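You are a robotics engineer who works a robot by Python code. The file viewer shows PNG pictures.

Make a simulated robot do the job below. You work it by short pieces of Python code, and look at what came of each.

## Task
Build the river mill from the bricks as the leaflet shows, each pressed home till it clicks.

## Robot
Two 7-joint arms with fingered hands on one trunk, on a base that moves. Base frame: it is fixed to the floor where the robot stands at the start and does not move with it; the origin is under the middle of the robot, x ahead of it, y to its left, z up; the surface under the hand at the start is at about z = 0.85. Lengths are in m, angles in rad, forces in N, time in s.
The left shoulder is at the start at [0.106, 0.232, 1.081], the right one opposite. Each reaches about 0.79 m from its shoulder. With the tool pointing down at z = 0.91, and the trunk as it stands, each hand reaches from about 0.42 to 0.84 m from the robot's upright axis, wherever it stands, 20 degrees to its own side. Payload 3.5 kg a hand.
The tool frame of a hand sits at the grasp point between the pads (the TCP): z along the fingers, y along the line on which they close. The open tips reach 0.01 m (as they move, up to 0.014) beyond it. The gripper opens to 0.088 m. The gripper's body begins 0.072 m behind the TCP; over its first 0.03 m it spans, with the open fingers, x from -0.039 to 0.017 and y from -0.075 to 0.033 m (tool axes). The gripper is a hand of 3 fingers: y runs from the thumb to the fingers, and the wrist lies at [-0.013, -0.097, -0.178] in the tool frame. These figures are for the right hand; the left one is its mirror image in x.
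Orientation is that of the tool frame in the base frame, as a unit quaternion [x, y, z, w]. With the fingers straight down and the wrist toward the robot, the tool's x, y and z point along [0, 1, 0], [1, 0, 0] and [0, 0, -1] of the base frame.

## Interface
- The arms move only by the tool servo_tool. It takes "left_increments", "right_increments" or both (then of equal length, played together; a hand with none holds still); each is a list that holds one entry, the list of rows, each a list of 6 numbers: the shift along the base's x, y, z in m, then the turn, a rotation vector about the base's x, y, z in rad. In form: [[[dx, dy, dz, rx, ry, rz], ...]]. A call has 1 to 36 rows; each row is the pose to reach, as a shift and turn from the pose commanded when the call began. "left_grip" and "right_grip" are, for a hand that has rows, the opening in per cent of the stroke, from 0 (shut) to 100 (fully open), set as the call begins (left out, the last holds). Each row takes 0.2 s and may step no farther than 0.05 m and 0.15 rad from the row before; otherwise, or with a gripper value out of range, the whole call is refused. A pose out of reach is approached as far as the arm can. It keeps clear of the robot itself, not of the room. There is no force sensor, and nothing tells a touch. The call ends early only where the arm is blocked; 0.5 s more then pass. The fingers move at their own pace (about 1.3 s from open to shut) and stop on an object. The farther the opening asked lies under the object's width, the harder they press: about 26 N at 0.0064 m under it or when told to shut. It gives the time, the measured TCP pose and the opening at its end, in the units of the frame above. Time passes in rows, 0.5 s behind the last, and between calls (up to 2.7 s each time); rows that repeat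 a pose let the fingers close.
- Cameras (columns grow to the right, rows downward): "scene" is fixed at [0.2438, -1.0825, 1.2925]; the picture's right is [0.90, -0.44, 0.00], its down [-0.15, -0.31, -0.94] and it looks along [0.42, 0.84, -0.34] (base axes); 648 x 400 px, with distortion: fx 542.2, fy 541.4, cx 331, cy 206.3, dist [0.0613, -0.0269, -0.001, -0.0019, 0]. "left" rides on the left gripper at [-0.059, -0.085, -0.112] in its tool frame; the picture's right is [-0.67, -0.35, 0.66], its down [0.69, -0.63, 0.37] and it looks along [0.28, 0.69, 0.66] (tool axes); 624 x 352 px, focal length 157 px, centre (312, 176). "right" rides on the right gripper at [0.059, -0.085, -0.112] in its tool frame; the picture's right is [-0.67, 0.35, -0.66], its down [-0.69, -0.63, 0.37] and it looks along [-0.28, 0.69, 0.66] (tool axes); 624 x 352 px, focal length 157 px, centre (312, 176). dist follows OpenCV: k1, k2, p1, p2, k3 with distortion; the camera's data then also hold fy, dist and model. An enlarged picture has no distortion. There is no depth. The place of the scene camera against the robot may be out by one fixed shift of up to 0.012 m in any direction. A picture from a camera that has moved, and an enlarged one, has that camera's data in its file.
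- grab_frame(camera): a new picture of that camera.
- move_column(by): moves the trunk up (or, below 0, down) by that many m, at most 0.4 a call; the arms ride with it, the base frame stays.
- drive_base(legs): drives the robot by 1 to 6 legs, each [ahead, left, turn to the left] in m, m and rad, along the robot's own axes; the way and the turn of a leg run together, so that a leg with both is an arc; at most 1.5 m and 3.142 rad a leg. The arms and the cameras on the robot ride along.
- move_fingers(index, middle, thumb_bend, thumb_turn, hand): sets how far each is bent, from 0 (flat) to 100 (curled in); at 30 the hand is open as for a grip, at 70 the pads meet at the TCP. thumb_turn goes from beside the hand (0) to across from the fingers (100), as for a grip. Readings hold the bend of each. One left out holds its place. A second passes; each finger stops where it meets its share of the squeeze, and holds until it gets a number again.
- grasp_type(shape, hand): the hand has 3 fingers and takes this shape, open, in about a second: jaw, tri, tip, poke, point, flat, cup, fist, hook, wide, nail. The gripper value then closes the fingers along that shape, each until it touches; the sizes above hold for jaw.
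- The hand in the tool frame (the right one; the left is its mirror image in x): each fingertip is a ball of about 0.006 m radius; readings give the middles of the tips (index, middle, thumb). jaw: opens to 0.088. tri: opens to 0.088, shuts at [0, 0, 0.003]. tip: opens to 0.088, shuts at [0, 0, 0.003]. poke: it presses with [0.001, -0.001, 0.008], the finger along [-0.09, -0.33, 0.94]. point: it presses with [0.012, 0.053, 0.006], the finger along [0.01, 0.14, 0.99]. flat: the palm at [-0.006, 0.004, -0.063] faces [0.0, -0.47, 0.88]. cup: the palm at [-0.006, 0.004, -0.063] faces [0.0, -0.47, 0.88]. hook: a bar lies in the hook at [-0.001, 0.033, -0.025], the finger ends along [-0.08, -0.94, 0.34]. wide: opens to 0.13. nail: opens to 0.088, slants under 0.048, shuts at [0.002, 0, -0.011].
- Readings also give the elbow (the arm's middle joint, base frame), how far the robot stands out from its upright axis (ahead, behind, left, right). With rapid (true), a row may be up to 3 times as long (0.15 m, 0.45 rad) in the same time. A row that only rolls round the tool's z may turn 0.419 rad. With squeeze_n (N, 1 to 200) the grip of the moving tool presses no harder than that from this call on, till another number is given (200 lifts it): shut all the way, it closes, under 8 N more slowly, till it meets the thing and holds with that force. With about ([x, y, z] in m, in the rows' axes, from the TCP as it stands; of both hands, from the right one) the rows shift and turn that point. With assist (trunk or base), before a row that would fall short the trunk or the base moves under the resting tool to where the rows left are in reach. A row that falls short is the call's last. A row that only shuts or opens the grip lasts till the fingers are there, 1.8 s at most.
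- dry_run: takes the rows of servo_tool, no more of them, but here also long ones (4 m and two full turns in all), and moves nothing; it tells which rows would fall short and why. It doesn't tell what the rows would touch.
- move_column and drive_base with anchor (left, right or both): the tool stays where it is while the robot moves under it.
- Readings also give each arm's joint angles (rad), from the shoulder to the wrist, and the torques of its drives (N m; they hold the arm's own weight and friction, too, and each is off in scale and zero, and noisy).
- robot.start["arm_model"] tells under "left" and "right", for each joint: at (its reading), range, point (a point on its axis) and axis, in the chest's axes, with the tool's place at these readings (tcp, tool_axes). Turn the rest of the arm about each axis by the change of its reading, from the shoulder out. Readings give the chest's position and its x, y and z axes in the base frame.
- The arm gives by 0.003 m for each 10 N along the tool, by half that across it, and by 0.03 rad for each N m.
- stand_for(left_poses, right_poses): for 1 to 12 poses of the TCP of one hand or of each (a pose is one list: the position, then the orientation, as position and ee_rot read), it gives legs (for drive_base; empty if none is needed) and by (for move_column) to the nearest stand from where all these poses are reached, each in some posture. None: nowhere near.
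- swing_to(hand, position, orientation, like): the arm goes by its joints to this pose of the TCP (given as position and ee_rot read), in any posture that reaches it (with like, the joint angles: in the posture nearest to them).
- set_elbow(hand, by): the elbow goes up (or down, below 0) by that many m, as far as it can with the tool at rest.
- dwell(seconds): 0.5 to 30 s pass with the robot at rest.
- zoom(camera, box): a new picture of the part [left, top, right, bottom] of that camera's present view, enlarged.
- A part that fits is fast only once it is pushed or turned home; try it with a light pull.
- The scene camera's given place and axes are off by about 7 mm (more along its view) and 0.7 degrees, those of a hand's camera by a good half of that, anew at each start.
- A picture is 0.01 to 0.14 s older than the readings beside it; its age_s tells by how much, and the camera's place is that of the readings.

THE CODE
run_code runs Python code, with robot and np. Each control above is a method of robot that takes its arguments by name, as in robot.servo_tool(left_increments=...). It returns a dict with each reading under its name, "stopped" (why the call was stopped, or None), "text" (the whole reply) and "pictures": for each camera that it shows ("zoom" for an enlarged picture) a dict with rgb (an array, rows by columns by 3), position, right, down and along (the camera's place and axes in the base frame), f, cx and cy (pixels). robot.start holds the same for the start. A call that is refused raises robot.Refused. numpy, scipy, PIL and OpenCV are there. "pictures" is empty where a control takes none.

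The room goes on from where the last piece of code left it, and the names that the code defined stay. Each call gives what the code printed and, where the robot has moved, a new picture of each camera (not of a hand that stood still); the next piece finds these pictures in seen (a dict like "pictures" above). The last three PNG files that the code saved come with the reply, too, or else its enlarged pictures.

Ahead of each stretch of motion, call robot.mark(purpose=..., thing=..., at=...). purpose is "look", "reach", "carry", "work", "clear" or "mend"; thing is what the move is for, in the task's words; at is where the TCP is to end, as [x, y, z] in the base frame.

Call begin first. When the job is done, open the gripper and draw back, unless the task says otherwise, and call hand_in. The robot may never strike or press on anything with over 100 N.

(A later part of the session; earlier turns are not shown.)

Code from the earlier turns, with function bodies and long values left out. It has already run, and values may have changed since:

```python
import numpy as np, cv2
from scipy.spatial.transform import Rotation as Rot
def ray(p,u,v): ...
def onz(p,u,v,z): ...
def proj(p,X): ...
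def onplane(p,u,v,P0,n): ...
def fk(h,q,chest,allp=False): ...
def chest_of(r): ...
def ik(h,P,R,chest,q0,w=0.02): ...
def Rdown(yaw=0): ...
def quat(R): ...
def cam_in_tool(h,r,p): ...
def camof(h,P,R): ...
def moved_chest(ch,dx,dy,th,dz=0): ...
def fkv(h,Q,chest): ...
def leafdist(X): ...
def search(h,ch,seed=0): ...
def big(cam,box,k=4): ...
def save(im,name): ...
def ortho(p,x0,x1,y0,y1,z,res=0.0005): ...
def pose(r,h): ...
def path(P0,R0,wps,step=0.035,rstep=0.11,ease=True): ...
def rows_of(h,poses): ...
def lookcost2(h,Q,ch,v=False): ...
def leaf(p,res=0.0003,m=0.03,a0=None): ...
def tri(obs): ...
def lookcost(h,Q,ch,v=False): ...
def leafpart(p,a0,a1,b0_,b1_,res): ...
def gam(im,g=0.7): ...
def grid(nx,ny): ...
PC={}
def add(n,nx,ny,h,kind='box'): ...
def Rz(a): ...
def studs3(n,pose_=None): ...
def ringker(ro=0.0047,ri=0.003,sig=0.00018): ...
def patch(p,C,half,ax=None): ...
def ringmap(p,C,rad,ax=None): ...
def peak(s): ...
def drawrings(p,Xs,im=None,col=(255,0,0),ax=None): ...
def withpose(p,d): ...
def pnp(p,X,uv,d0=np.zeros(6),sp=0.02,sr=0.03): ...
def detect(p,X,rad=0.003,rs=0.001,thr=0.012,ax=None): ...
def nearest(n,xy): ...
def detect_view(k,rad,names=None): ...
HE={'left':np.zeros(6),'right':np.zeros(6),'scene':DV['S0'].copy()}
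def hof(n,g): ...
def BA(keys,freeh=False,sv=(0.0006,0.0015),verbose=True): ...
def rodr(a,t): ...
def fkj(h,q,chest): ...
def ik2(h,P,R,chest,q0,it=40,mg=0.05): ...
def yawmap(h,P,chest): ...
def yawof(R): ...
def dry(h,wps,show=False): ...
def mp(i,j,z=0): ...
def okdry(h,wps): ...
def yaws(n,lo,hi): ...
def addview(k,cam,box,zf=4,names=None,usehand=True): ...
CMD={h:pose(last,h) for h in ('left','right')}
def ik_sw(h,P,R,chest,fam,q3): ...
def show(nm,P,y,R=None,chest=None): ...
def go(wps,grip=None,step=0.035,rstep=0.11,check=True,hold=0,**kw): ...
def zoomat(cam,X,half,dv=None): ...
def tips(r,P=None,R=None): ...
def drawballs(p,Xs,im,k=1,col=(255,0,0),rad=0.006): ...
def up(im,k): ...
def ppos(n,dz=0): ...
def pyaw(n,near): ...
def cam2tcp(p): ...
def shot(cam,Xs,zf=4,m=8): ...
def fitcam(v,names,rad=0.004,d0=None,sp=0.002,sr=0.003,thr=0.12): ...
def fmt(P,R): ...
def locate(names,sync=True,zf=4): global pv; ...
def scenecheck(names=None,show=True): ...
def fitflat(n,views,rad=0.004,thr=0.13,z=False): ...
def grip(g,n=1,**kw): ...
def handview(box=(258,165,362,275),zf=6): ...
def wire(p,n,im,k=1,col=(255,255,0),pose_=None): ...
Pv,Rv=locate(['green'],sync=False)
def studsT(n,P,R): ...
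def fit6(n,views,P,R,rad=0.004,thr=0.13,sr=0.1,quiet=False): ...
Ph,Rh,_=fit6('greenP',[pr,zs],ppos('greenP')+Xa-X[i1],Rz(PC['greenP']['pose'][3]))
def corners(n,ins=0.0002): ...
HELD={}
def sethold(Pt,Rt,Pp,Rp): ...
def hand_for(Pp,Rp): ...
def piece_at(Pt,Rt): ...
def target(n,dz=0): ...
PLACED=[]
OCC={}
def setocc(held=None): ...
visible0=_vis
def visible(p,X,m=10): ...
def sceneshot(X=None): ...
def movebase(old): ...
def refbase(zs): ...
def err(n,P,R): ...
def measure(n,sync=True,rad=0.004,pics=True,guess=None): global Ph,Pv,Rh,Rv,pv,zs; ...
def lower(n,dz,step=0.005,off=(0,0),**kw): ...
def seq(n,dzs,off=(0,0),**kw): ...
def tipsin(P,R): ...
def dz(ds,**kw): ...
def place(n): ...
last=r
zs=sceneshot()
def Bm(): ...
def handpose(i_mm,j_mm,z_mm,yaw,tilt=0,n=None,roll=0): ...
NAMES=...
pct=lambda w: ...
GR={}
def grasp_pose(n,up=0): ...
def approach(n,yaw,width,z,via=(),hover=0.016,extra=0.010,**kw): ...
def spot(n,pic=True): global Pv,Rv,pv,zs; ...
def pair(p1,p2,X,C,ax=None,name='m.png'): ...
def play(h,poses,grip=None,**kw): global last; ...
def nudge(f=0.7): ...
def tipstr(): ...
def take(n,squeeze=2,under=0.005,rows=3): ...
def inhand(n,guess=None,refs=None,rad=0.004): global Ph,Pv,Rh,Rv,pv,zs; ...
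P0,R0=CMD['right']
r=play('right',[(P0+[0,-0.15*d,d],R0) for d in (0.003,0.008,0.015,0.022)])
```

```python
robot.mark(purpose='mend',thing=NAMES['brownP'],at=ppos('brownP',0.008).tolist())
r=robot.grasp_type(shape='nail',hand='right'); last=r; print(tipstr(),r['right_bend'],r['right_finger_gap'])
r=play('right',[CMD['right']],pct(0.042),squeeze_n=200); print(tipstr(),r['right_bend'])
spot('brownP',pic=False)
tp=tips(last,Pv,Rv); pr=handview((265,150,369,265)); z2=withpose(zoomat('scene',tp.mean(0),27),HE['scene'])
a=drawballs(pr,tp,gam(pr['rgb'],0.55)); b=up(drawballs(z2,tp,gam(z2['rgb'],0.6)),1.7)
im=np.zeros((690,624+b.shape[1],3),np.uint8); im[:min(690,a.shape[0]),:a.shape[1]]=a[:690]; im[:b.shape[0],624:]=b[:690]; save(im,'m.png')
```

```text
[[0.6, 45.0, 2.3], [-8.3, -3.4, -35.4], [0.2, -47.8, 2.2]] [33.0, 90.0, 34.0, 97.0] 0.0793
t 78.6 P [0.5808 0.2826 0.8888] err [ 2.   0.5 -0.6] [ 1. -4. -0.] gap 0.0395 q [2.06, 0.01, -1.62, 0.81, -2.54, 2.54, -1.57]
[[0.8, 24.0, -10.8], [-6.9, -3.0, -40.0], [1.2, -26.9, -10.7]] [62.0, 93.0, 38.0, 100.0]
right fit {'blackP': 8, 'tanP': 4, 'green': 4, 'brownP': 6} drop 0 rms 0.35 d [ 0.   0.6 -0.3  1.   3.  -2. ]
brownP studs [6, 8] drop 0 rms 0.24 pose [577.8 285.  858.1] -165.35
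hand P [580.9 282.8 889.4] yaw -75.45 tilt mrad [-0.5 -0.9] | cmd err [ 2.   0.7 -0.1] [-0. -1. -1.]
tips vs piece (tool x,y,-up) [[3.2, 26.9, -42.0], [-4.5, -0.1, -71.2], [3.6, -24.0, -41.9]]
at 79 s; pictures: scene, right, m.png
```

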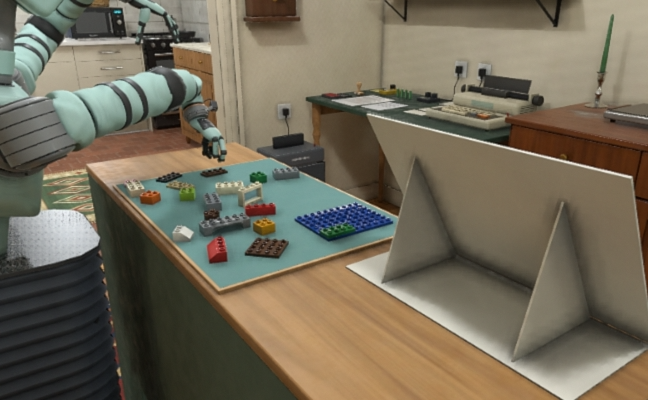

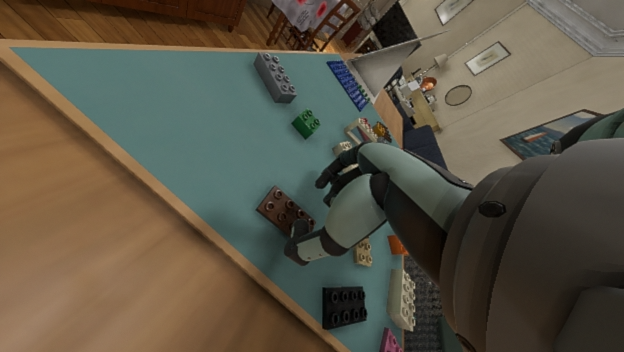

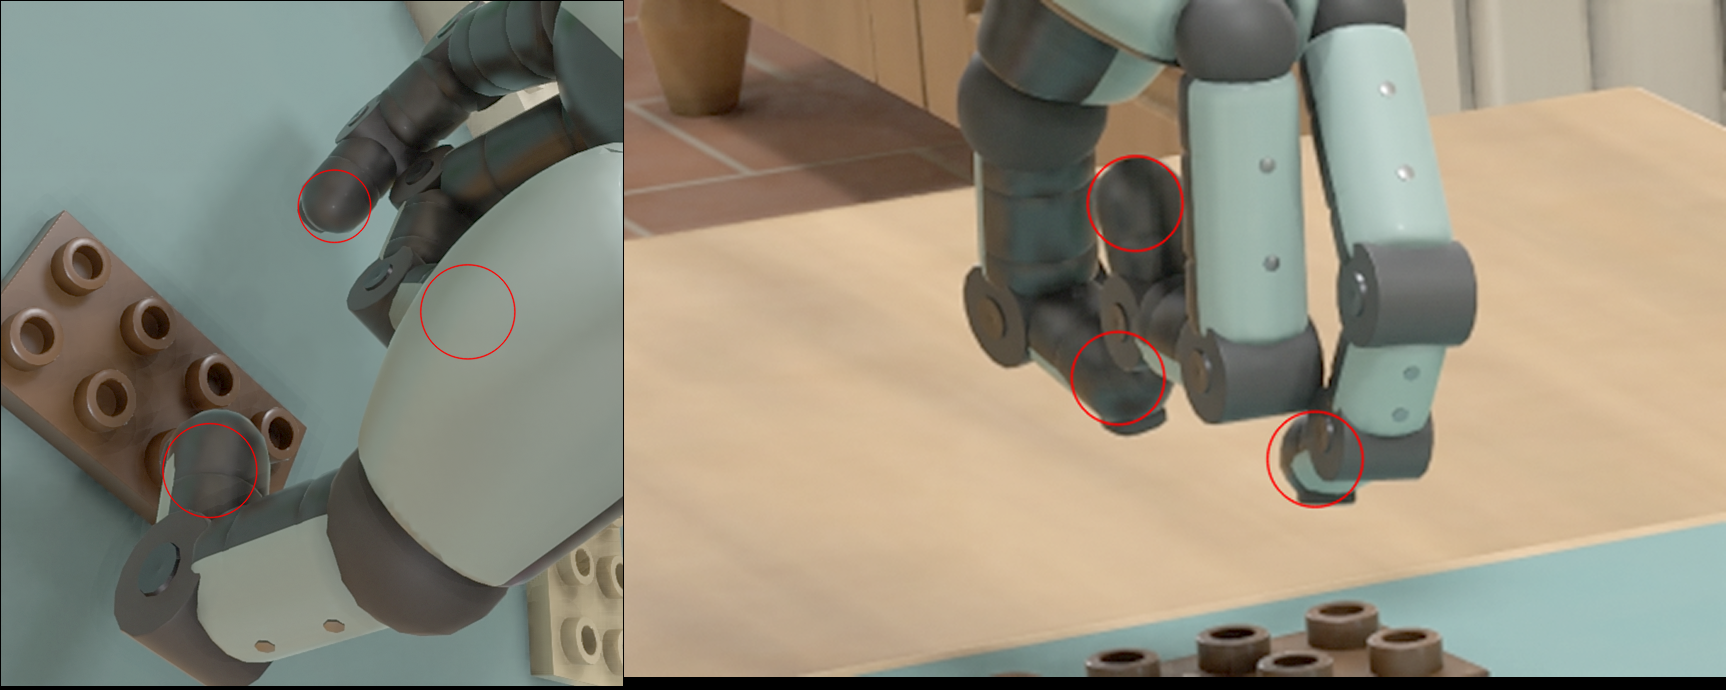

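```python
nudge(); GR['brownP'].update(z=-0.0046,dx=-0.001,dy=0.0005)
r=go([grasp_pose('brownP',0.012),grasp_pose('brownP',0)],step=0.008,rstep=0.04); print(tipstr(),r['right_joint torques'])
if r and not r.get('bad'):
    r=play('right',[CMD['right']]*3,pct(0.025),squeeze_n=4); print(tipstr(),r['right_joint torques'])
    inhand('brownP',(ppos('brownP'),Rz(PC['brownP']['pose'][3])))
    tp=tips(last,Pv,Rv); pr=handview((265,160,369,275)); z2=withpose(zoomat('scene',Ph+[0,0,0.012],27),HE['scene'])
    a=gam(pr['rgb'],0.55); b=up(gam(z2['rgb'],0.6),1.4)
    im=np.zeros((600,624+b.shape[1],3),np.uint8); im[:,:a.shape[1]]=a[:600]; im[:b.shape[0],624:]=b[:600]; save(im,'m.png')
```

```text
t 80.2 P [0.5767 0.2823 0.8542] err [-0.3 -2.   0.7] [-1. -4. -1.] gap 0.0423 q [2.01, -0.02, -1.67, 0.81, -2.45, 2.43, -1.45]
[[-0.5, 25.6, -10.8], [-6.9, -3.0, -40.0], [1.0, -27.7, -11.7]] [13.64, 5.15, 3.61, -1.4, -0.04, 0.11, 0.01]
t 81.9 P [0.5774 0.2829 0.8571] err [ 0.4 -1.4  3.6] [ 1. -6. -1.] gap 0.0266 q [2.02, -0.02, -1.67, 0.8, -2.45, 2.43, -1.46]
[[2.9, 17.2, -11.2], [-7.5, -3.8, -43.3], [1.0, -20.0, -11.6]] [10.77, 4.92, 2.01, -1.97, -0.02, 0.2, -0.08]
right fit {'blackP': 8, 'tanP': 5, 'green': 4} drop 0 rms 0.29 d [-0.3  0.2  0.2 -1.4 -0.1  0.3]
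brownP studs [5, 1] drop 0 rms 0.15 P [577.8 284.9 858.1] yaw -165.68 up [ 4. -3.] sd [0.1 0.2 0.1 6.1 4.5 2.9]
in hand [ 0.7 -0.1 -2.9] tips in piece [[-2.2, 17.3, 8.3], [8.5, -3.7, 40.3], [-0.2, -19.9, 8.7]] cmd err [0.2 0.3 1.7]
at 82 s; pictures: scene, right, m.png
```

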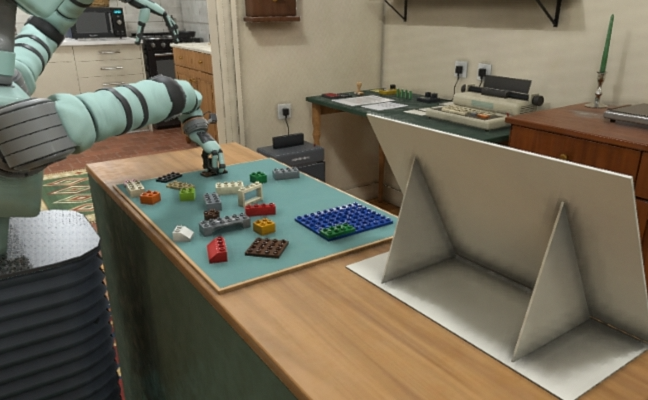

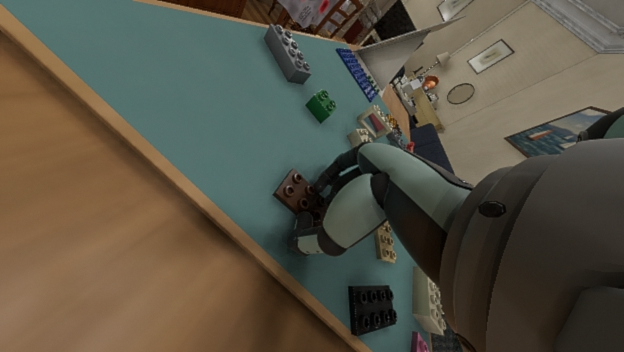

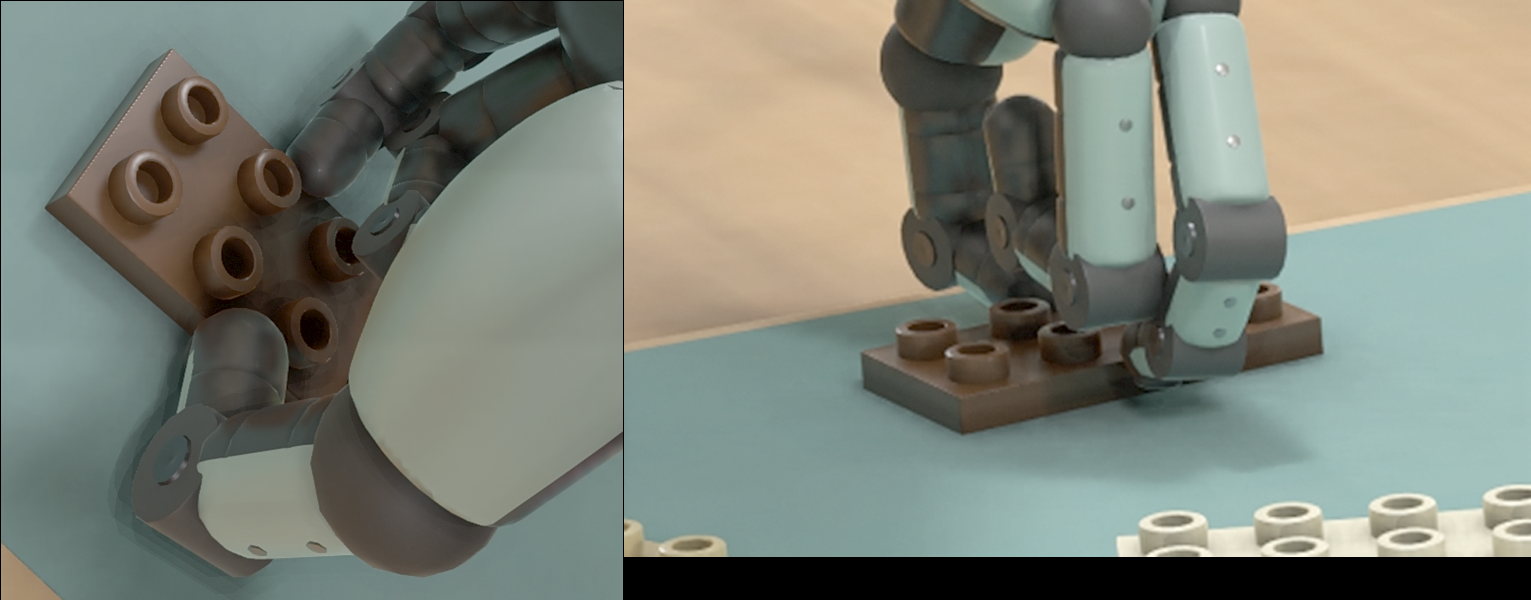

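```python
robot.mark(purpose='carry',thing=NAMES['brownP'],at=mp(7,1,0.002).tolist())
P0,R0=CMD['right']; r=play('right',[(P0+[0,0,d],R0) for d in (0.004,0.010,0.018)]); print(tipstr(),r['right_joint torques'])
inhand('brownP')
pr=handview((265,160,369,275)); z2=withpose(zoomat('scene',ppos('brownP',0.02),27),HE['scene'])
def duo(a,b):
    h=max(min(a.shape[0],600),min(b.shape[0],600)); im=np.zeros((h,a.shape[1]+b.shape[1],3),np.uint8); im[:min(h,a.shape[0]),:a.shape[1]]=a[:h]; im[:min(h,b.shape[0]),a.shape[1]:]=b[:h]; save(im,'m.png')
duo(gam(pr['rgb'],0.55),up(gam(z2['rgb'],0.6),1.3))
```

```text
t 83.0 P [0.5778 0.2827 0.8701] err [ 0.8 -1.6 -1.4] [ 1. -4. -3.] gap 0.0232 q [2.05, -0.0, -1.68, 0.82, -2.43, 2.45, -1.47]
[[2.3, 16.4, -10.5], [-6.2, -3.5, -43.7], [1.2, -18.4, -12.4]] [14.42, 4.86, 3.34, -2.61, -0.18, 0.13, -0.04]
right fit {'blackP': 8, 'tanP': 5, 'green': 4} drop 0 rms 0.24 d [-0.5 -0.  -0.1 -2.  -0.9  2.4]
brownP studs [5, 2] drop 0 rms 0.2 P [576.9 286.9 872.2] yaw -166.76 up [-9.  0.] sd [0.1 0.2 0.1 4.8 5.  2.5]
in hand [ 0.5 -3.3 -1.3] tips in piece [[-2.3, 19.7, 9.1], [6.4, 0.1, 42.4], [-0.5, -15.1, 11.2]] cmd err [ 0.2 -0.7 -0.7]
at 83 s; pictures: scene, right, m.png
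```

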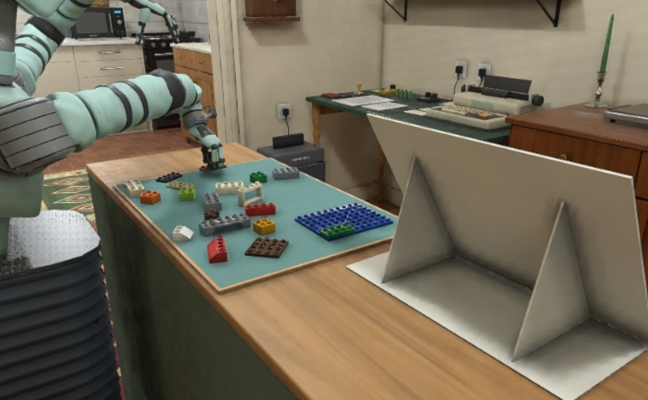

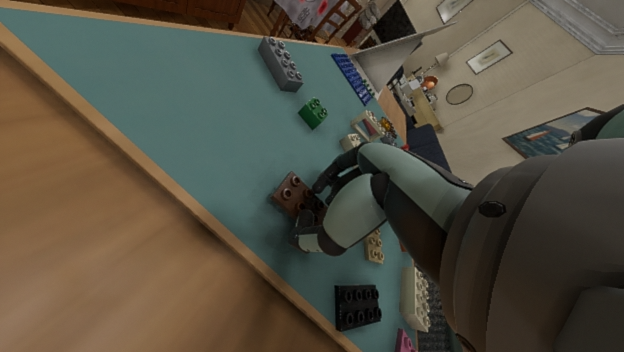

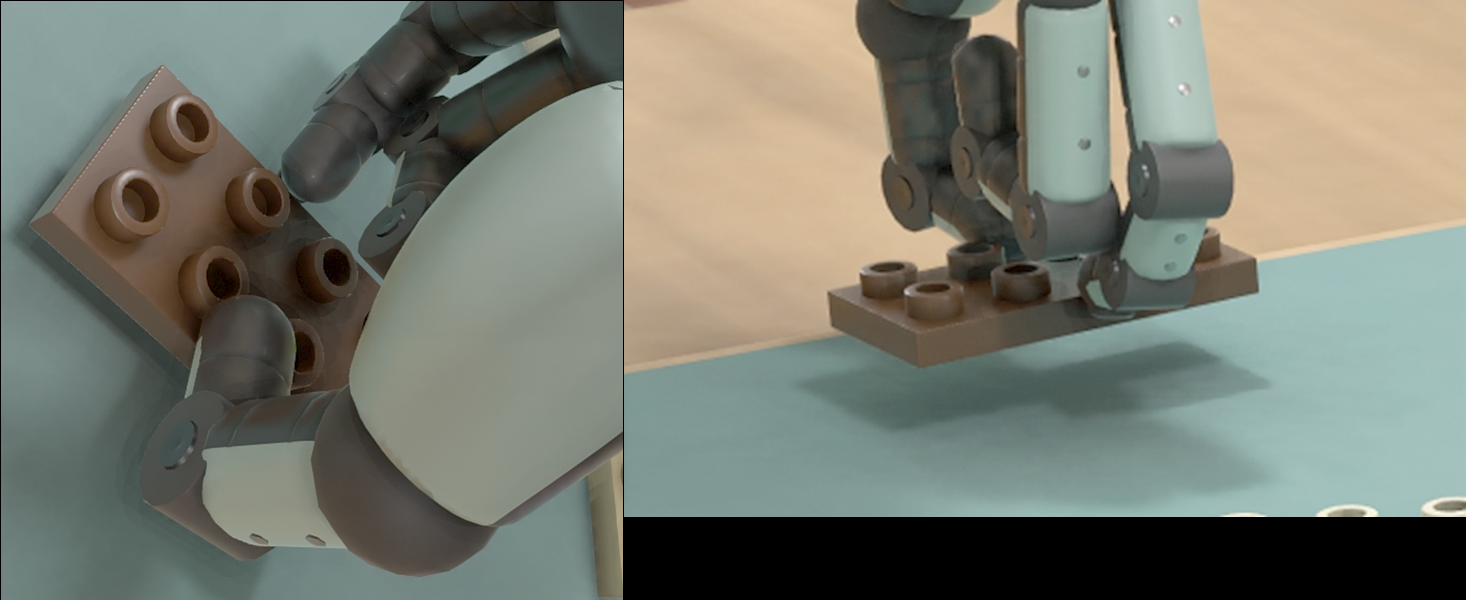

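```python
def carry(n,via,hover=0.013,step=0.03):
    robot.mark(purpose='carry',thing=NAMES[n],at=hand_for(*target(n))[0].tolist())
    return go(list(via)+[hand_for(*target(n,hover+0.02)),hand_for(*target(n,hover))],step=step,rstep=0.09)
def measure(n,sync=False,rad=0.004,pics=True,guess=None,extra=()):
    global pv,zs,Pv,Rv,Ph,Rh
    Ph,Rh=piece_at(*pose(last,'right')) if guess is None else guess; setocc((n,Ph,Rh))
    zs=sceneshot(); refbase(zs)
    zh=zs if visible0(zs,studsT(n,Ph,Rh),15).all() else sceneshot(Ph)
    refs=['base']+[k for k in PLACED if k!=n]+list(extra)
    X=np.vstack([studs3(k) for k in refs]); X=X[np.linalg.norm((X-Ph)[:,:2],axis=1)<(0.1 if not extra else 0.3)]
    v=shot('right',np.vstack([X,studsT(n,Ph,Rh)]),4); pv,o=fitcam(v,refs)
    Pv,Rv=cam2tcp(pv); print('cmd err',((Pv-CMD['right'][0])*1000).round(1),(Rot.from_matrix(Rv@CMD['right'][1].T).as_rotvec()*1000).round(0))
    if guess is None: Ph,Rh=piece_at(Pv,Rv)
    OCC.pop(n); Ph,Rh,k=fit6(n,[pv,zh],Ph,Rh,rad=rad)
    sethold(Pv,Rv,Ph,Rh); print('in hand',(HELD['p']*1000).round(1),'tips',((tips(last,Pv,Rv)-Ph)@Bm()*1000).round(1).tolist())
    if sync: CMD['right']=(Pv,Rv)
    if pics: pair(pv,zh,studsT(n,Ph,Rh),Ph+[0,0,0.008],Rh)
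    return err(n,Ph,Rh)
Pn,Rn=CMD['right']
r=carry('brownP',[(Pn+[0.005,-0.02,0.03],Rn),([0.64,0.12,0.915],Rn),([0.72,-0.06,0.915],-80)])
if r: d,w=measure('brownP')
```

```text
t 88.8 P [ 0.769  -0.2105  0.8756] err [ 2.2 -1.5 -0.6] [-3.  1.  5.] gap 0.0242 q [1.84, 1.06, -1.82, 1.04, -2.36, 1.83, -1.78]
base studs [47] drop 0 rms 0.13 pose [ 728.6 -162.5  858.1] 7.72
right fit {'base': 41, 'greenP': 4} drop 0 rms 0.16 d [-0.6 -0.9 -0.3 -0.4 -0.7  2. ]
cmd err [ 2.4 -0.1 -0.9] [-5. -0.  1.]
brownP studs [5, 4] drop 0 rms 0.61 P [ 769.7 -205.4  875.8] yaw -173.02 up [ -3. -13.] sd [0.1 0.1 0.1 4.2 4.3 1.9]
in hand [ 1.1 -3.6 -0.5] tips [[0.0, -21.8, 10.3], [-8.0, -1.3, 38.7], [-0.7, 16.0, 11.2]]
>> brownP off target (i,j,up) mm [ 2.97 -0.02 11.26] turn mrad [ 13.  -5. -13.]
at 89 s; pictures: scene, right, m.png
```

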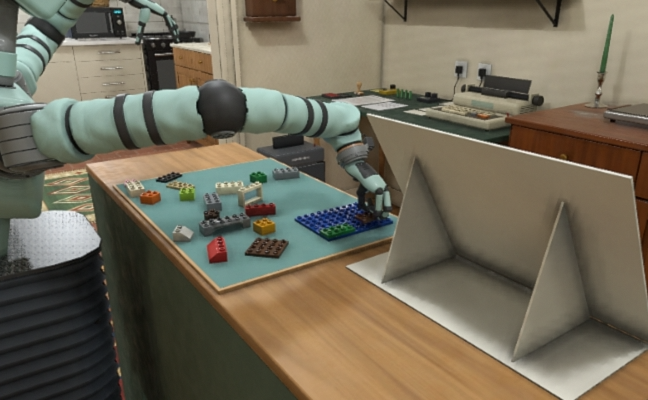

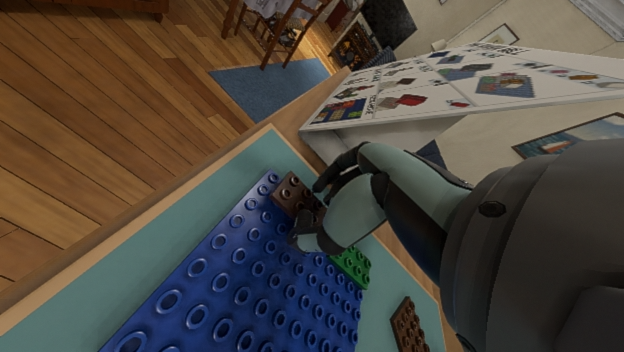

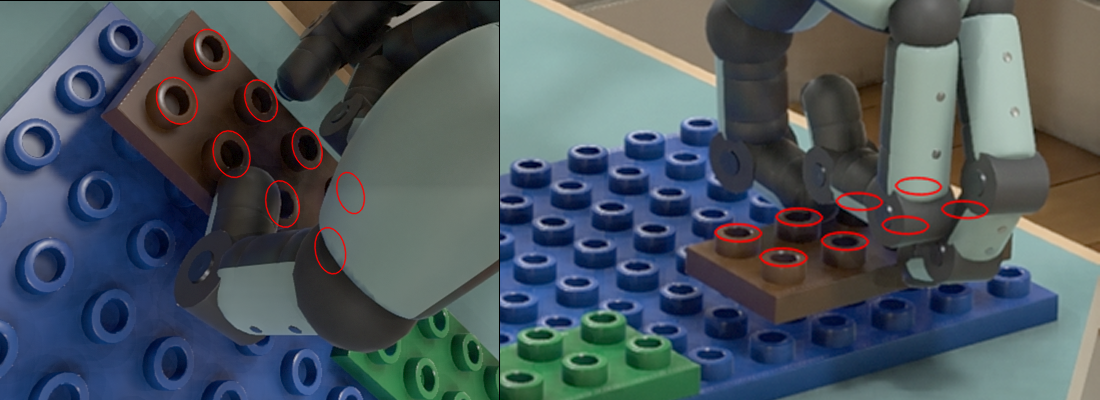

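```python
nudge(0.3); r=lower('brownP',0.0063); d,w=measure('brownP')
```

```text
t 90.0 P [ 0.7675 -0.2092  0.8716] err [1.2 0.3 1.2] [ 3.  3. -1.] gap 0.0237 q [1.83, 1.06, -1.82, 1.06, -2.37, 1.82, -1.78]
base studs [45] drop 0 rms 0.22 pose [ 728.6 -162.4  858.1] 7.69
right fit {'base': 41, 'greenP': 4} drop 0 rms 0.16 d [-1.4 -0.5  0.3 -0.9  0.   1.2]
cmd err [1.2 0.4 0.4] [ 2.  1. -4.]
brownP studs [5, 4] drop 0 rms 0.25 P [ 767.3 -204.2  870.3] yaw -171.37 up [ 25. -50.] sd [0.1 0.1 0.1 3.6 3.4 1.9]
in hand [ 0.7 -4.9  0.5] tips [[0.8, -22.9, 11.5], [-7.3, -2.3, 39.7], [-0.3, 14.9, 12.0]]
>> brownP off target (i,j,up) mm [0.77 1.46 5.77] turn mrad [53. 17. 16.]
at 90 s; pictures: scene, right, m.png
```

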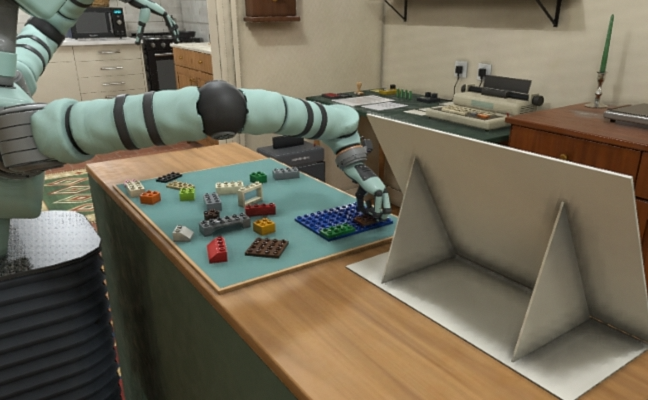

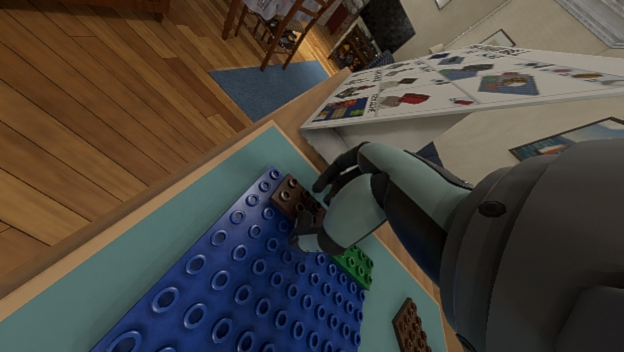

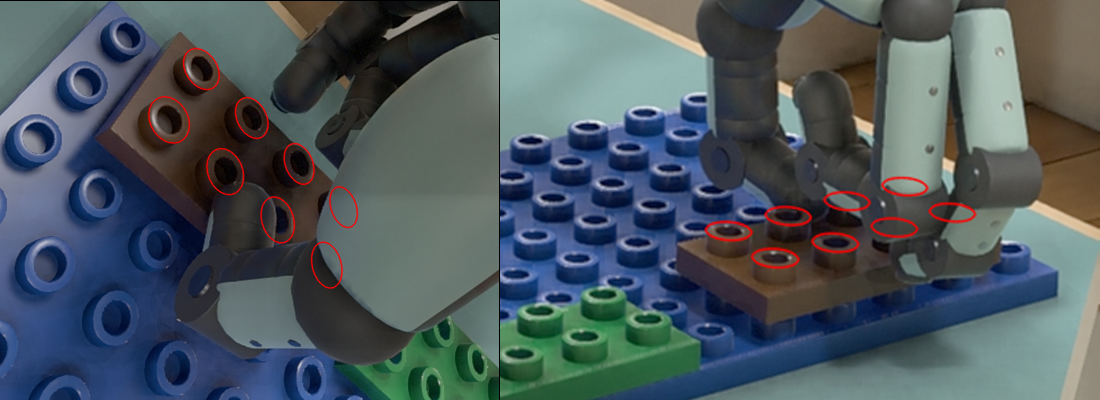

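```python
nudge(1.0)
P0,R0=CMD['right']; H=hand_for(*target('brownP',0.0058)); ps=path(P0,R0,[H],0.004,0.03,ease=False)
ps+=[hand_for(*target('brownP',z)) for z in (0.0048,0.0036,0.0024)]
r=play('right',ps); print(r['right_joint torques']); d,w=measure('brownP')
```

```text
t 91.5 P [ 0.764  -0.2128  0.8683] err [-2.8 -2.1  0.6] [-1. -5. -1.] gap 0.0238 q [1.84, 1.06, -1.85, 1.1, -2.41, 1.84, -1.71]
[13.43, 3.7, 3.6, -2.49, -0.26, -0.01, -0.05]
base studs [43] drop 0 rms 0.14 pose [ 728.6 -162.5  858.1] 7.7
right fit {'base': 40, 'greenP': 4} drop 0 rms 0.19 d [ 0.1  0.  -0.9 -1.7 -0.9  0.2]
cmd err [-1.7 -1.   0.9] [-1. -4. -2.]
brownP studs [5, 2] drop 1 rms 0.45 P [ 766.1 -208.3  869.6] yaw -174.6 up [  4. -13.] sd [0.1 0.1 0.1 5.3 3.9 2.7]
in hand [ 1.5 -3.1 -1.2] tips [[-0.7, -20.5, 11.0], [-9.0, 1.8, 37.8], [-0.4, 16.5, 9.7]]
>> brownP off target (i,j,up) mm [-0.95 -2.48  5.05] turn mrad [ 13.   2. -40.]
at 93 s; pictures: scene, right, m.png
```

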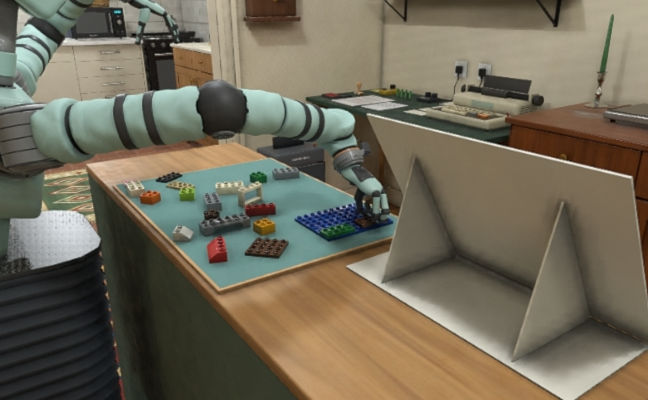

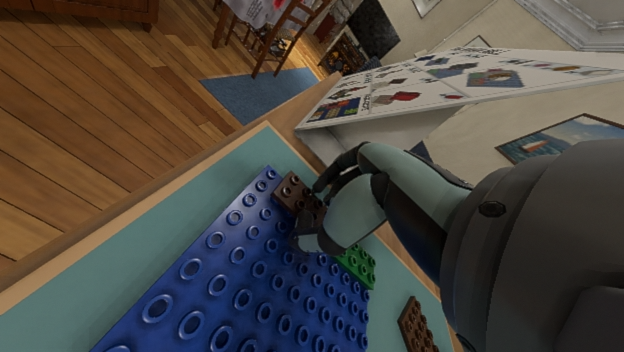

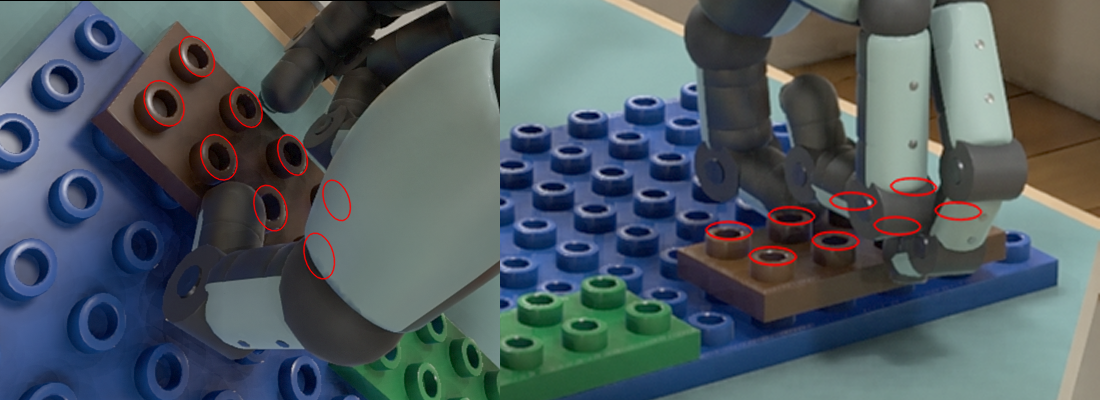

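```python
def slide(n,d,w,k=1.0,down=0.0,rows=3):
    P0,R0=CMD['right']; B=Bm(); ps=[]
    for t in np.linspace(0,1,rows+1)[1:]:
        Q=Rz(-w[2]*t*k); ps.append((Ph+Q@(P0-Ph)-B@np.r_[d[:2],0]*t*k-[0,0,down*t],Q@R0))
    return play('right',ps)
r=slide('brownP',d,w,1.0,0.0005); d,w=measure('brownP')
```

```text
t 93.7 P [ 0.7664 -0.2094  0.8688] err [-1.1 -1.3  1.6] [-1. -1. -1.] gap 0.0244 q [1.81, 1.07, -1.8, 1.11, -2.46, 1.84, -1.73]
base studs [43] drop 0 rms 0.18 pose [ 728.6 -162.5  858.1] 7.69
right fit {'base': 41, 'greenP': 5} drop 0 rms 0.2 d [-0.8 -1.4 -0.5 -1.7 -0.3  0.2]
cmd err [-1.2 -0.4  1.1] [-2. -4. -4.]
brownP studs [6, 4] drop 0 rms 0.29 P [ 766.  -209.   868.7] yaw -173.59 up [ 4. -0.] sd [0.1 0.1 0.  3.4 2.9 2.2]
in hand [-0.4  0.5 -0.4] tips [[2.3, -17.6, 11.1], [-7.3, 5.2, 38.4], [0.7, 20.2, 10.2]]
>> brownP off target (i,j,up) mm [-1.19 -3.1   4.17] turn mrad [  1.   4. -23.]
at 94 s; pictures: scene, right, m.png
```

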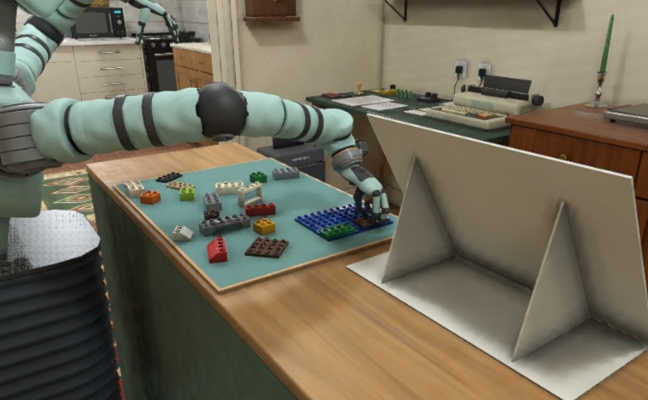

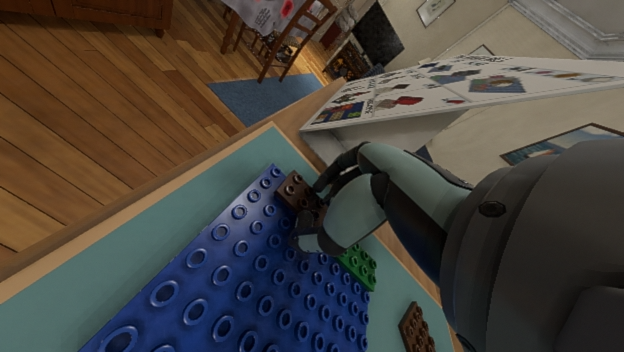

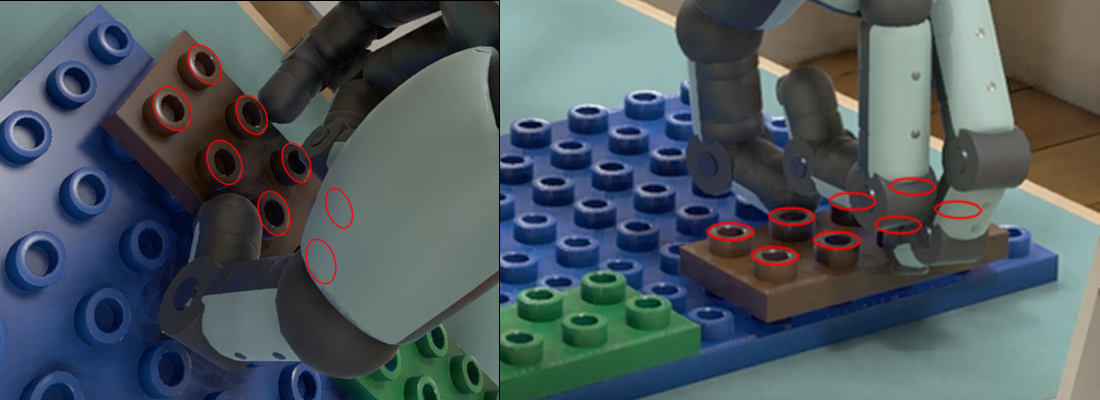

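```python
P0,R0=CMD['right']; B=Bm(); ps=[(P0+[0,0,0.0015],R0),(P0+[0,0,0.0028],R0)]
for t in (0.5,1):
    Q=Rz(-w[2]*t); ps.append((Ph+Q@(P0-Ph)-B@np.r_[d[:2],0]*t*0.7+[0,0,0.0028],Q@R0))
r=play('right',ps); print(r['right_joint torques']); d,w=measure('brownP')
```

```text
t 95.0 P [ 0.7673 -0.2056  0.8698] err [-0.7  0.2 -0.2] [-3. -5.  0.] gap 0.0249 q [1.81, 1.08, -1.8, 1.14, -2.46, 1.83, -1.73]
[14.53, 3.53, 4.04, -2.51, -0.31, 0.02, 0.01]
base studs [41] drop 0 rms 0.15 pose [ 728.6 -162.5  858.1] 7.7
right fit {'base': 41, 'greenP': 4} drop 0 rms 0.2 d [-0.2 -0.6 -0.9 -1.5 -0.9  0.4]
cmd err [-1.5  0.2 -1. ] [-1. -5. -2.]
brownP studs [6, 4] drop 0 rms 0.33 P [ 765.9 -206.8  868.6] yaw -169.8 up [  6. -17.] sd [0.1 0.1 0.1 3.6 3.1 2.1]
in hand [-0.8  1.   0.4] tips [[3.5, -16.2, 12.3], [-7.2, 5.5, 39.1], [-0.3, 20.8, 10.3]]
>> brownP off target (i,j,up) mm [-0.94 -0.89  4.11] turn mrad [17.  3. 44.]
at 95 s; pictures: scene, m.png
```

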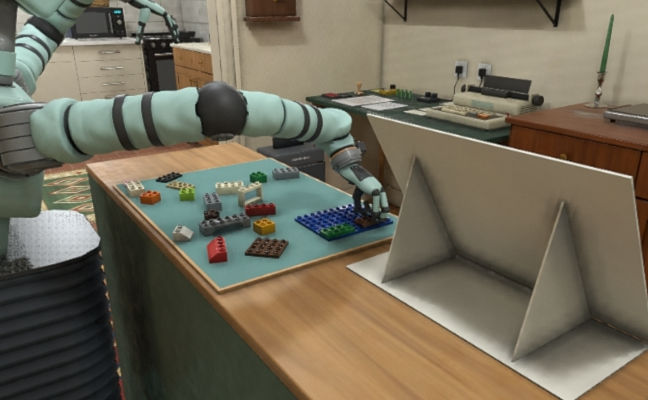

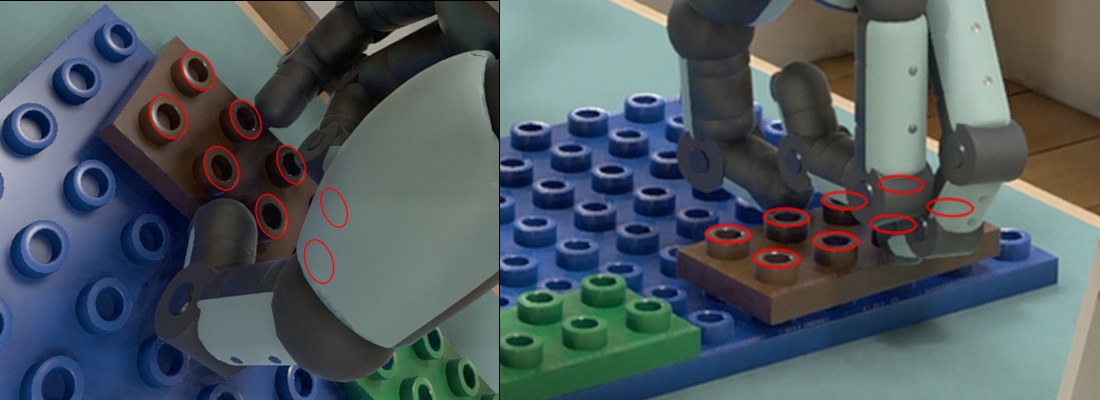

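```python
r=slide('brownP',d,w,1.0,0.0,rows=2); d,w=measure('brownP')
```

```text
t 95.8 P [ 0.7674 -0.2062  0.8689] err [-1.5 -1.3 -1.1] [-3. -4.  5.] gap 0.0249 q [1.81, 1.05, -1.8, 1.1, -2.46, 1.85, -1.73]
base studs [42] drop 0 rms 0.15 pose [ 728.6 -162.6  858.1] 7.66
right fit {'base': 42, 'greenP': 3} drop 0 rms 0.25 d [-1.3  0.1 -0.  -0.7 -0.7 -0. ]
cmd err [-1.9  0.4 -0.8] [-3. -5.  4.]
brownP studs [6, 4] drop 0 rms 0.25 P [ 766.7 -205.8  868.5] yaw -172.36 up [ 14. -44.] sd [0.1 0.1 0.  3.4 2.9 2. ]
in hand [-0.6  1.2  0.7] tips [[2.7, -16.1, 12.7], [-7.2, 6.1, 39.5], [0.3, 21.0, 10.6]]
>> brownP off target (i,j,up) mm [-0.09 -0.05  3.95] turn mrad [45.  8. -1.]
at 96 s; pictures: scene, m.png
```

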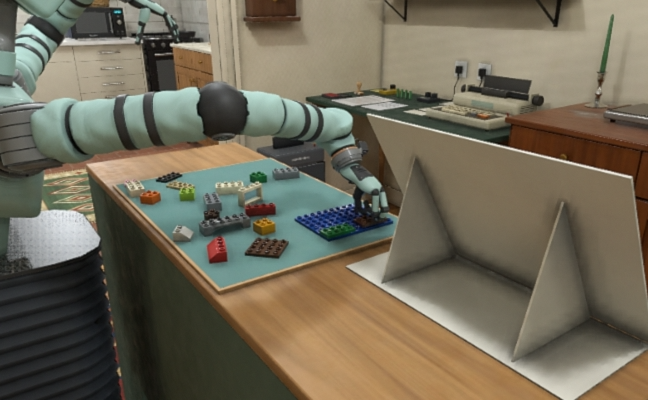

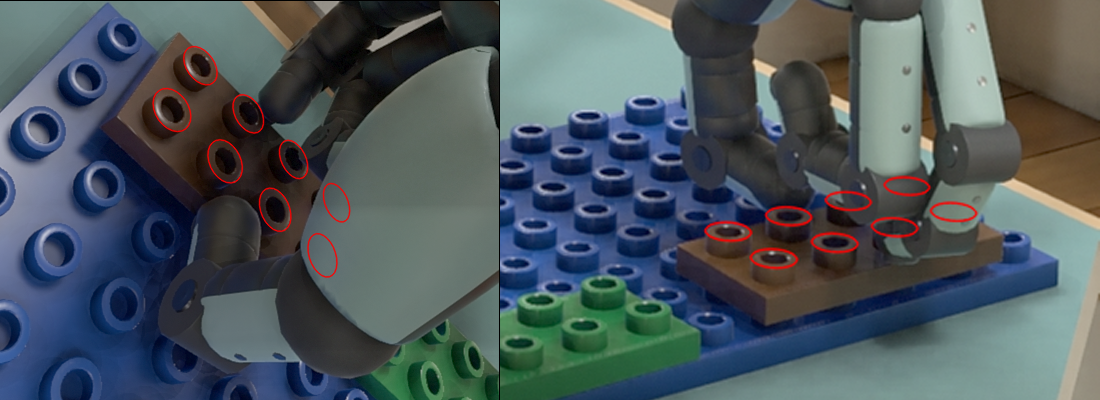

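```python
robot.mark(purpose='clear',thing=NAMES['brownP'],at=(CMD['right'][0]+[0,0,0.014]).tolist())
r=play('right',[CMD['right']]*2,pct(0.044),squeeze_n=200); print(tipstr())
r=dz([0.004,0.009,0.014]); d,w=measure('brownP',guess=target('brownP',0.0038))
```

```text
t 96.8 P [ 0.7673 -0.2064  0.8688] err [-1.6 -1.5 -1.2] [-3. -4.  5.] gap 0.0435 q [1.81, 1.05, -1.8, 1.1, -2.46, 1.85, -1.73]
[[-0.7, 27.1, -10.9], [-7.2, -2.5, -39.1], [0.2, -27.9, -11.5]]
t 97.8 P [ 0.7673 -0.2061  0.8831] err [-1.6 -1.2 -0.9] [-3. -4.  5.] gap 0.0435 q [1.84, 1.06, -1.81, 1.1, -2.45, 1.87, -1.75]
[15.28, 3.06, 4.16, -2.64, -0.4, 0.02, -0.06] [[-0.7, 27.1, -10.9], [-7.2, -2.5, -39.1], [0.2, -27.9, -11.5]]
base studs [50] drop 0 rms 0.16 pose [ 728.6 -162.5  858.1] 7.65
right fit {'base': 41, 'greenP': 3} drop 0 rms 0.17 d [-0.4 -0.4  0.5 -0.4  0.3 -1. ]
cmd err [-1.3 -0.8 -1. ] [-4. -5.  4.]
brownP studs [8, 7] drop 0 rms 0.21 P [ 766.7 -205.8  868.5] yaw -172.29 up [ 10. -39.] sd [0.  0.  0.  2.9 1.5 1.3]
in hand [-1.  -1.  14.4] tips [[1.1, -26.3, 27.1], [-6.8, 4.9, 53.2], [-0.1, 28.6, 24.0]]
>> brownP off target (i,j,up) mm [-0.05 -0.04  3.99] turn mrad [40.  5. -0.]
at 98 s; pictures: scene, right, m.png
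```

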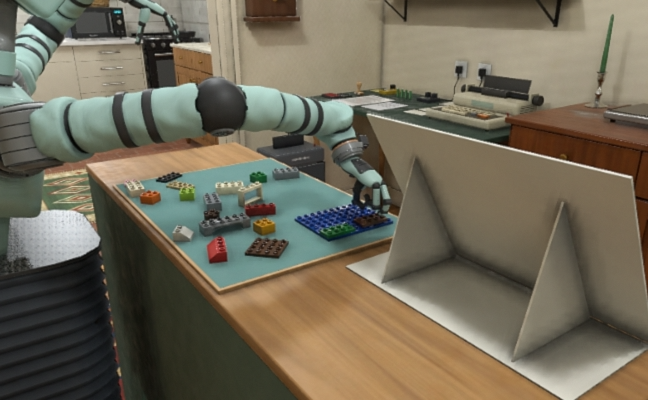

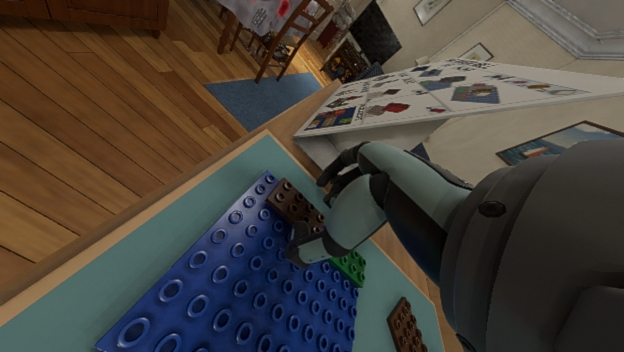

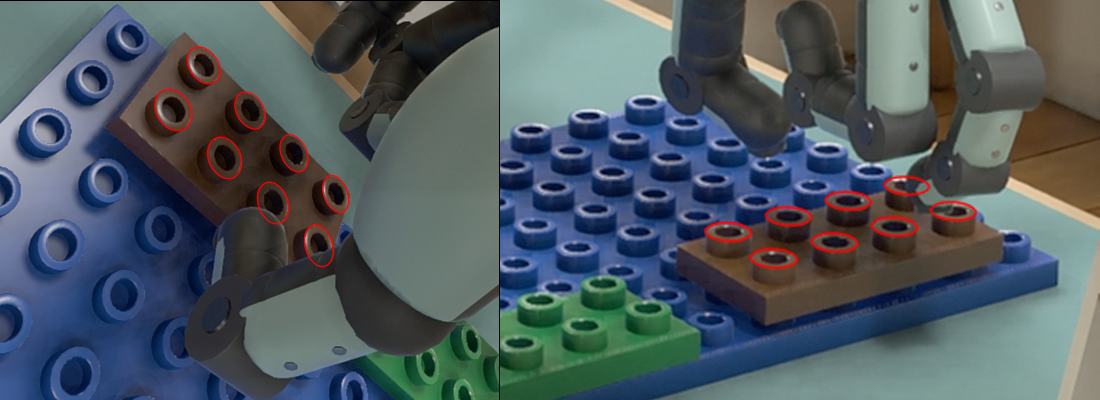

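```python
nudge(0.7)
robot.mark(purpose='work',thing=NAMES['brownP'],at=handpose(1.5,4.5,15,-90,0,'brownP')[0].tolist())
r=go([handpose(1.5,4.5,33,-90,0,'brownP')],step=0.008,rstep=0.04,check=False)
last=robot.grasp_type(shape='jaw',hand='right')
r=play('right',[CMD['right']],0); print(tipstr())
r=play('right',[handpose(1.5,4.5,z,-90,0,'brownP') for z in (28,23,19.5,16.5,13.5,10.5,8)]); print(tipstr(),r['right_joint torques'])
d,w=measure('brownP',guess=target('brownP',0.0003))
```

```text
t 98.7 P [ 0.7667 -0.2039  0.8995] err [-0.9 -2.8  2. ] [ 4.  0. -0.] gap 0.0435 q [1.87, 1.06, -1.79, 1.05, -2.39, 1.9, -1.81]
t 103.2 P [ 0.7667 -0.2038  0.8992] err [-0.9 -2.7  1.7] [2. 2. 2.] gap 0.0 q [1.86, 1.06, -1.79, 1.05, -2.4, 1.9, -1.81]
[[5.1, 2.0, 4.1], [-9.5, 3.1, 3.0], [0.3, -3.5, 1.4]]
t 105.1 P [ 0.7668 -0.2037  0.8742] err [-0.8 -2.6  1.7] [4. 2. 2.] gap 0.0 q [1.82, 1.05, -1.78, 1.04, -2.39, 1.86, -1.77]
[[3.1, -18.8, -9.9], [-8.5, -10.5, -5.2], [-1.1, 22.3, -11.6]] [11.34, 2.47, 3.27, -1.03, 0.59, 0.15, -0.03]
base studs [48] drop 0 rms 0.13 pose [ 728.6 -162.6  858.1] 7.66
right fit {'base': 50, 'greenP': 5} drop 0 rms 0.17 d [-0.1 -0.4  0.2 -0.4 -0.2  0.1]
cmd err [-0.2 -2.   2.1] [ 3.  1. -0.]
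brownP studs [5, 3] drop 0 rms 0.23 P [ 766.7 -206.1  865.9] yaw -172.52 up [-9. 97.] sd [0.1 0.1 0.1 5.3 3.4 2.3]
in hand [-1.1  2.9  8.7] tips [[4.2, 21.6, 18.7], [-7.4, 13.3, 14.0], [-0.0, -19.5, 20.2]]
>> brownP off target (i,j,up) mm [-0.08 -0.31  1.41] turn mrad [-97.   4.  -4.]
at 105 s; pictures: scene, right, m.png
```

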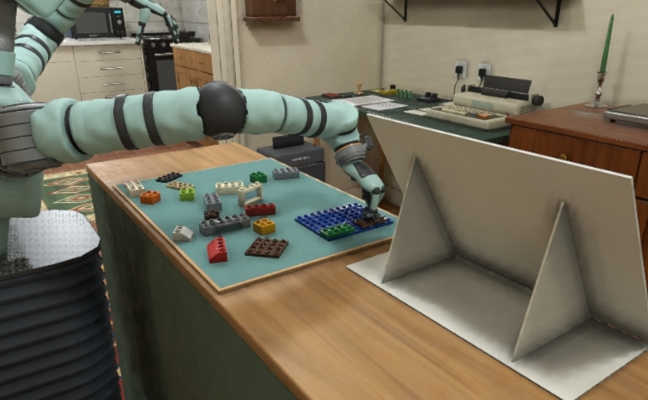

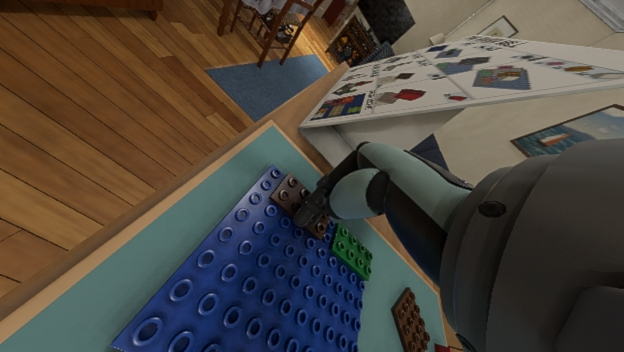

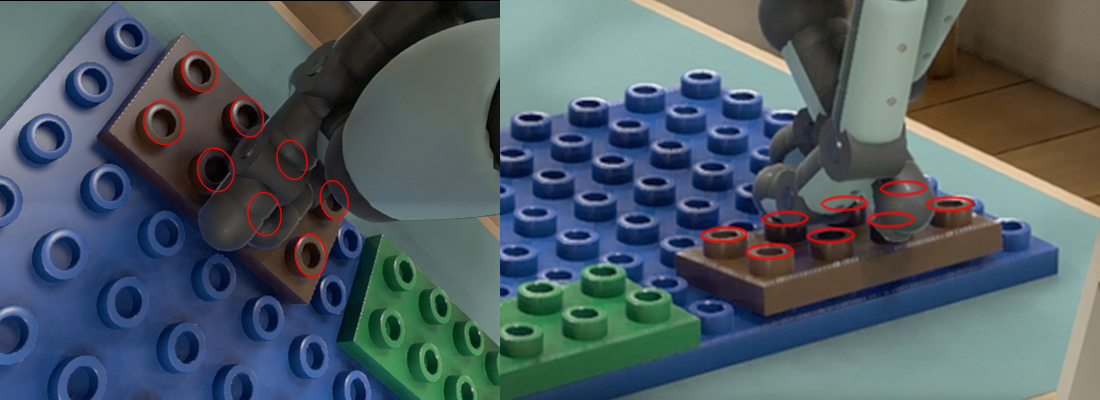

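```python
robot.mark(purpose='mend',thing=NAMES['brownP'],at=handpose(0,1,16,-8,0.05,'brownP')[0].tolist())
r=dz([0.006,0.014,0.022,0.027]); print(tipstr())
r=go([handpose(0,1.5,35,-45,0.02,'brownP'),handpose(0,1.5,27,-8,0.06,'brownP')],grip=36,step=0.01,rstep=0.12); print(tipstr())
d,w=measure('brownP',guess=(Ph,Rh))
```

```text
t 106.2 P [ 0.7683 -0.2015  0.8997] err [ 0.7 -0.4  0.2] [ 2.  2. -0.] gap 0.0 q [1.87, 1.06, -1.8, 1.04, -2.39, 1.9, -1.81]
[14.78, 3.13, 3.86, -2.53, -0.36, -0.02, -0.03] [[4.1, -9.7, -2.6], [-8.8, -6.4, -0.9], [-1.8, 16.8, -6.5]]
[[4.1, -9.7, -2.6], [-8.8, -6.4, -0.9], [-1.8, 16.8, -6.5]]
t 110.3 P [ 0.7646 -0.2063  0.8917] err [-1.9 -2.   0.2] [-4. -9. -6.] gap 0.0303 q [1.66, 1.5, -1.58, 1.48, -2.01, 0.84, -2.66]
[[4.8, 22.1, 4.2], [-8.7, 21.6, 2.7], [0.1, -23.5, 1.4]]
base studs [45] drop 0 rms 0.15 pose [ 728.6 -162.6  858.1] 7.65
right fit {'base': 45, 'greenP': 6} drop 0 rms 0.17 d [ 0.8  0.1  1.2 -1.5  0.6  0.2]
cmd err [-1.  -1.6 -0.8] [-4. -5. -7.]
brownP studs [5, 8] drop 0 rms 0.2 P [ 766.8 -205.9  866. ] yaw -172.43 up [-13.  95.] sd [0.  0.  0.  3.4 1.6 1.4]
in hand [ 0.  -0.4 24.7] tips [[21.6, 1.7, 21.9], [19.0, -11.5, 23.4], [-24.3, 3.7, 21.7]]
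>> brownP off target (i,j,up) mm [ 0.02 -0.17  1.49] turn mrad [-96.  -0.  -2.]
at 110 s; pictures: scene, right, m.png
```

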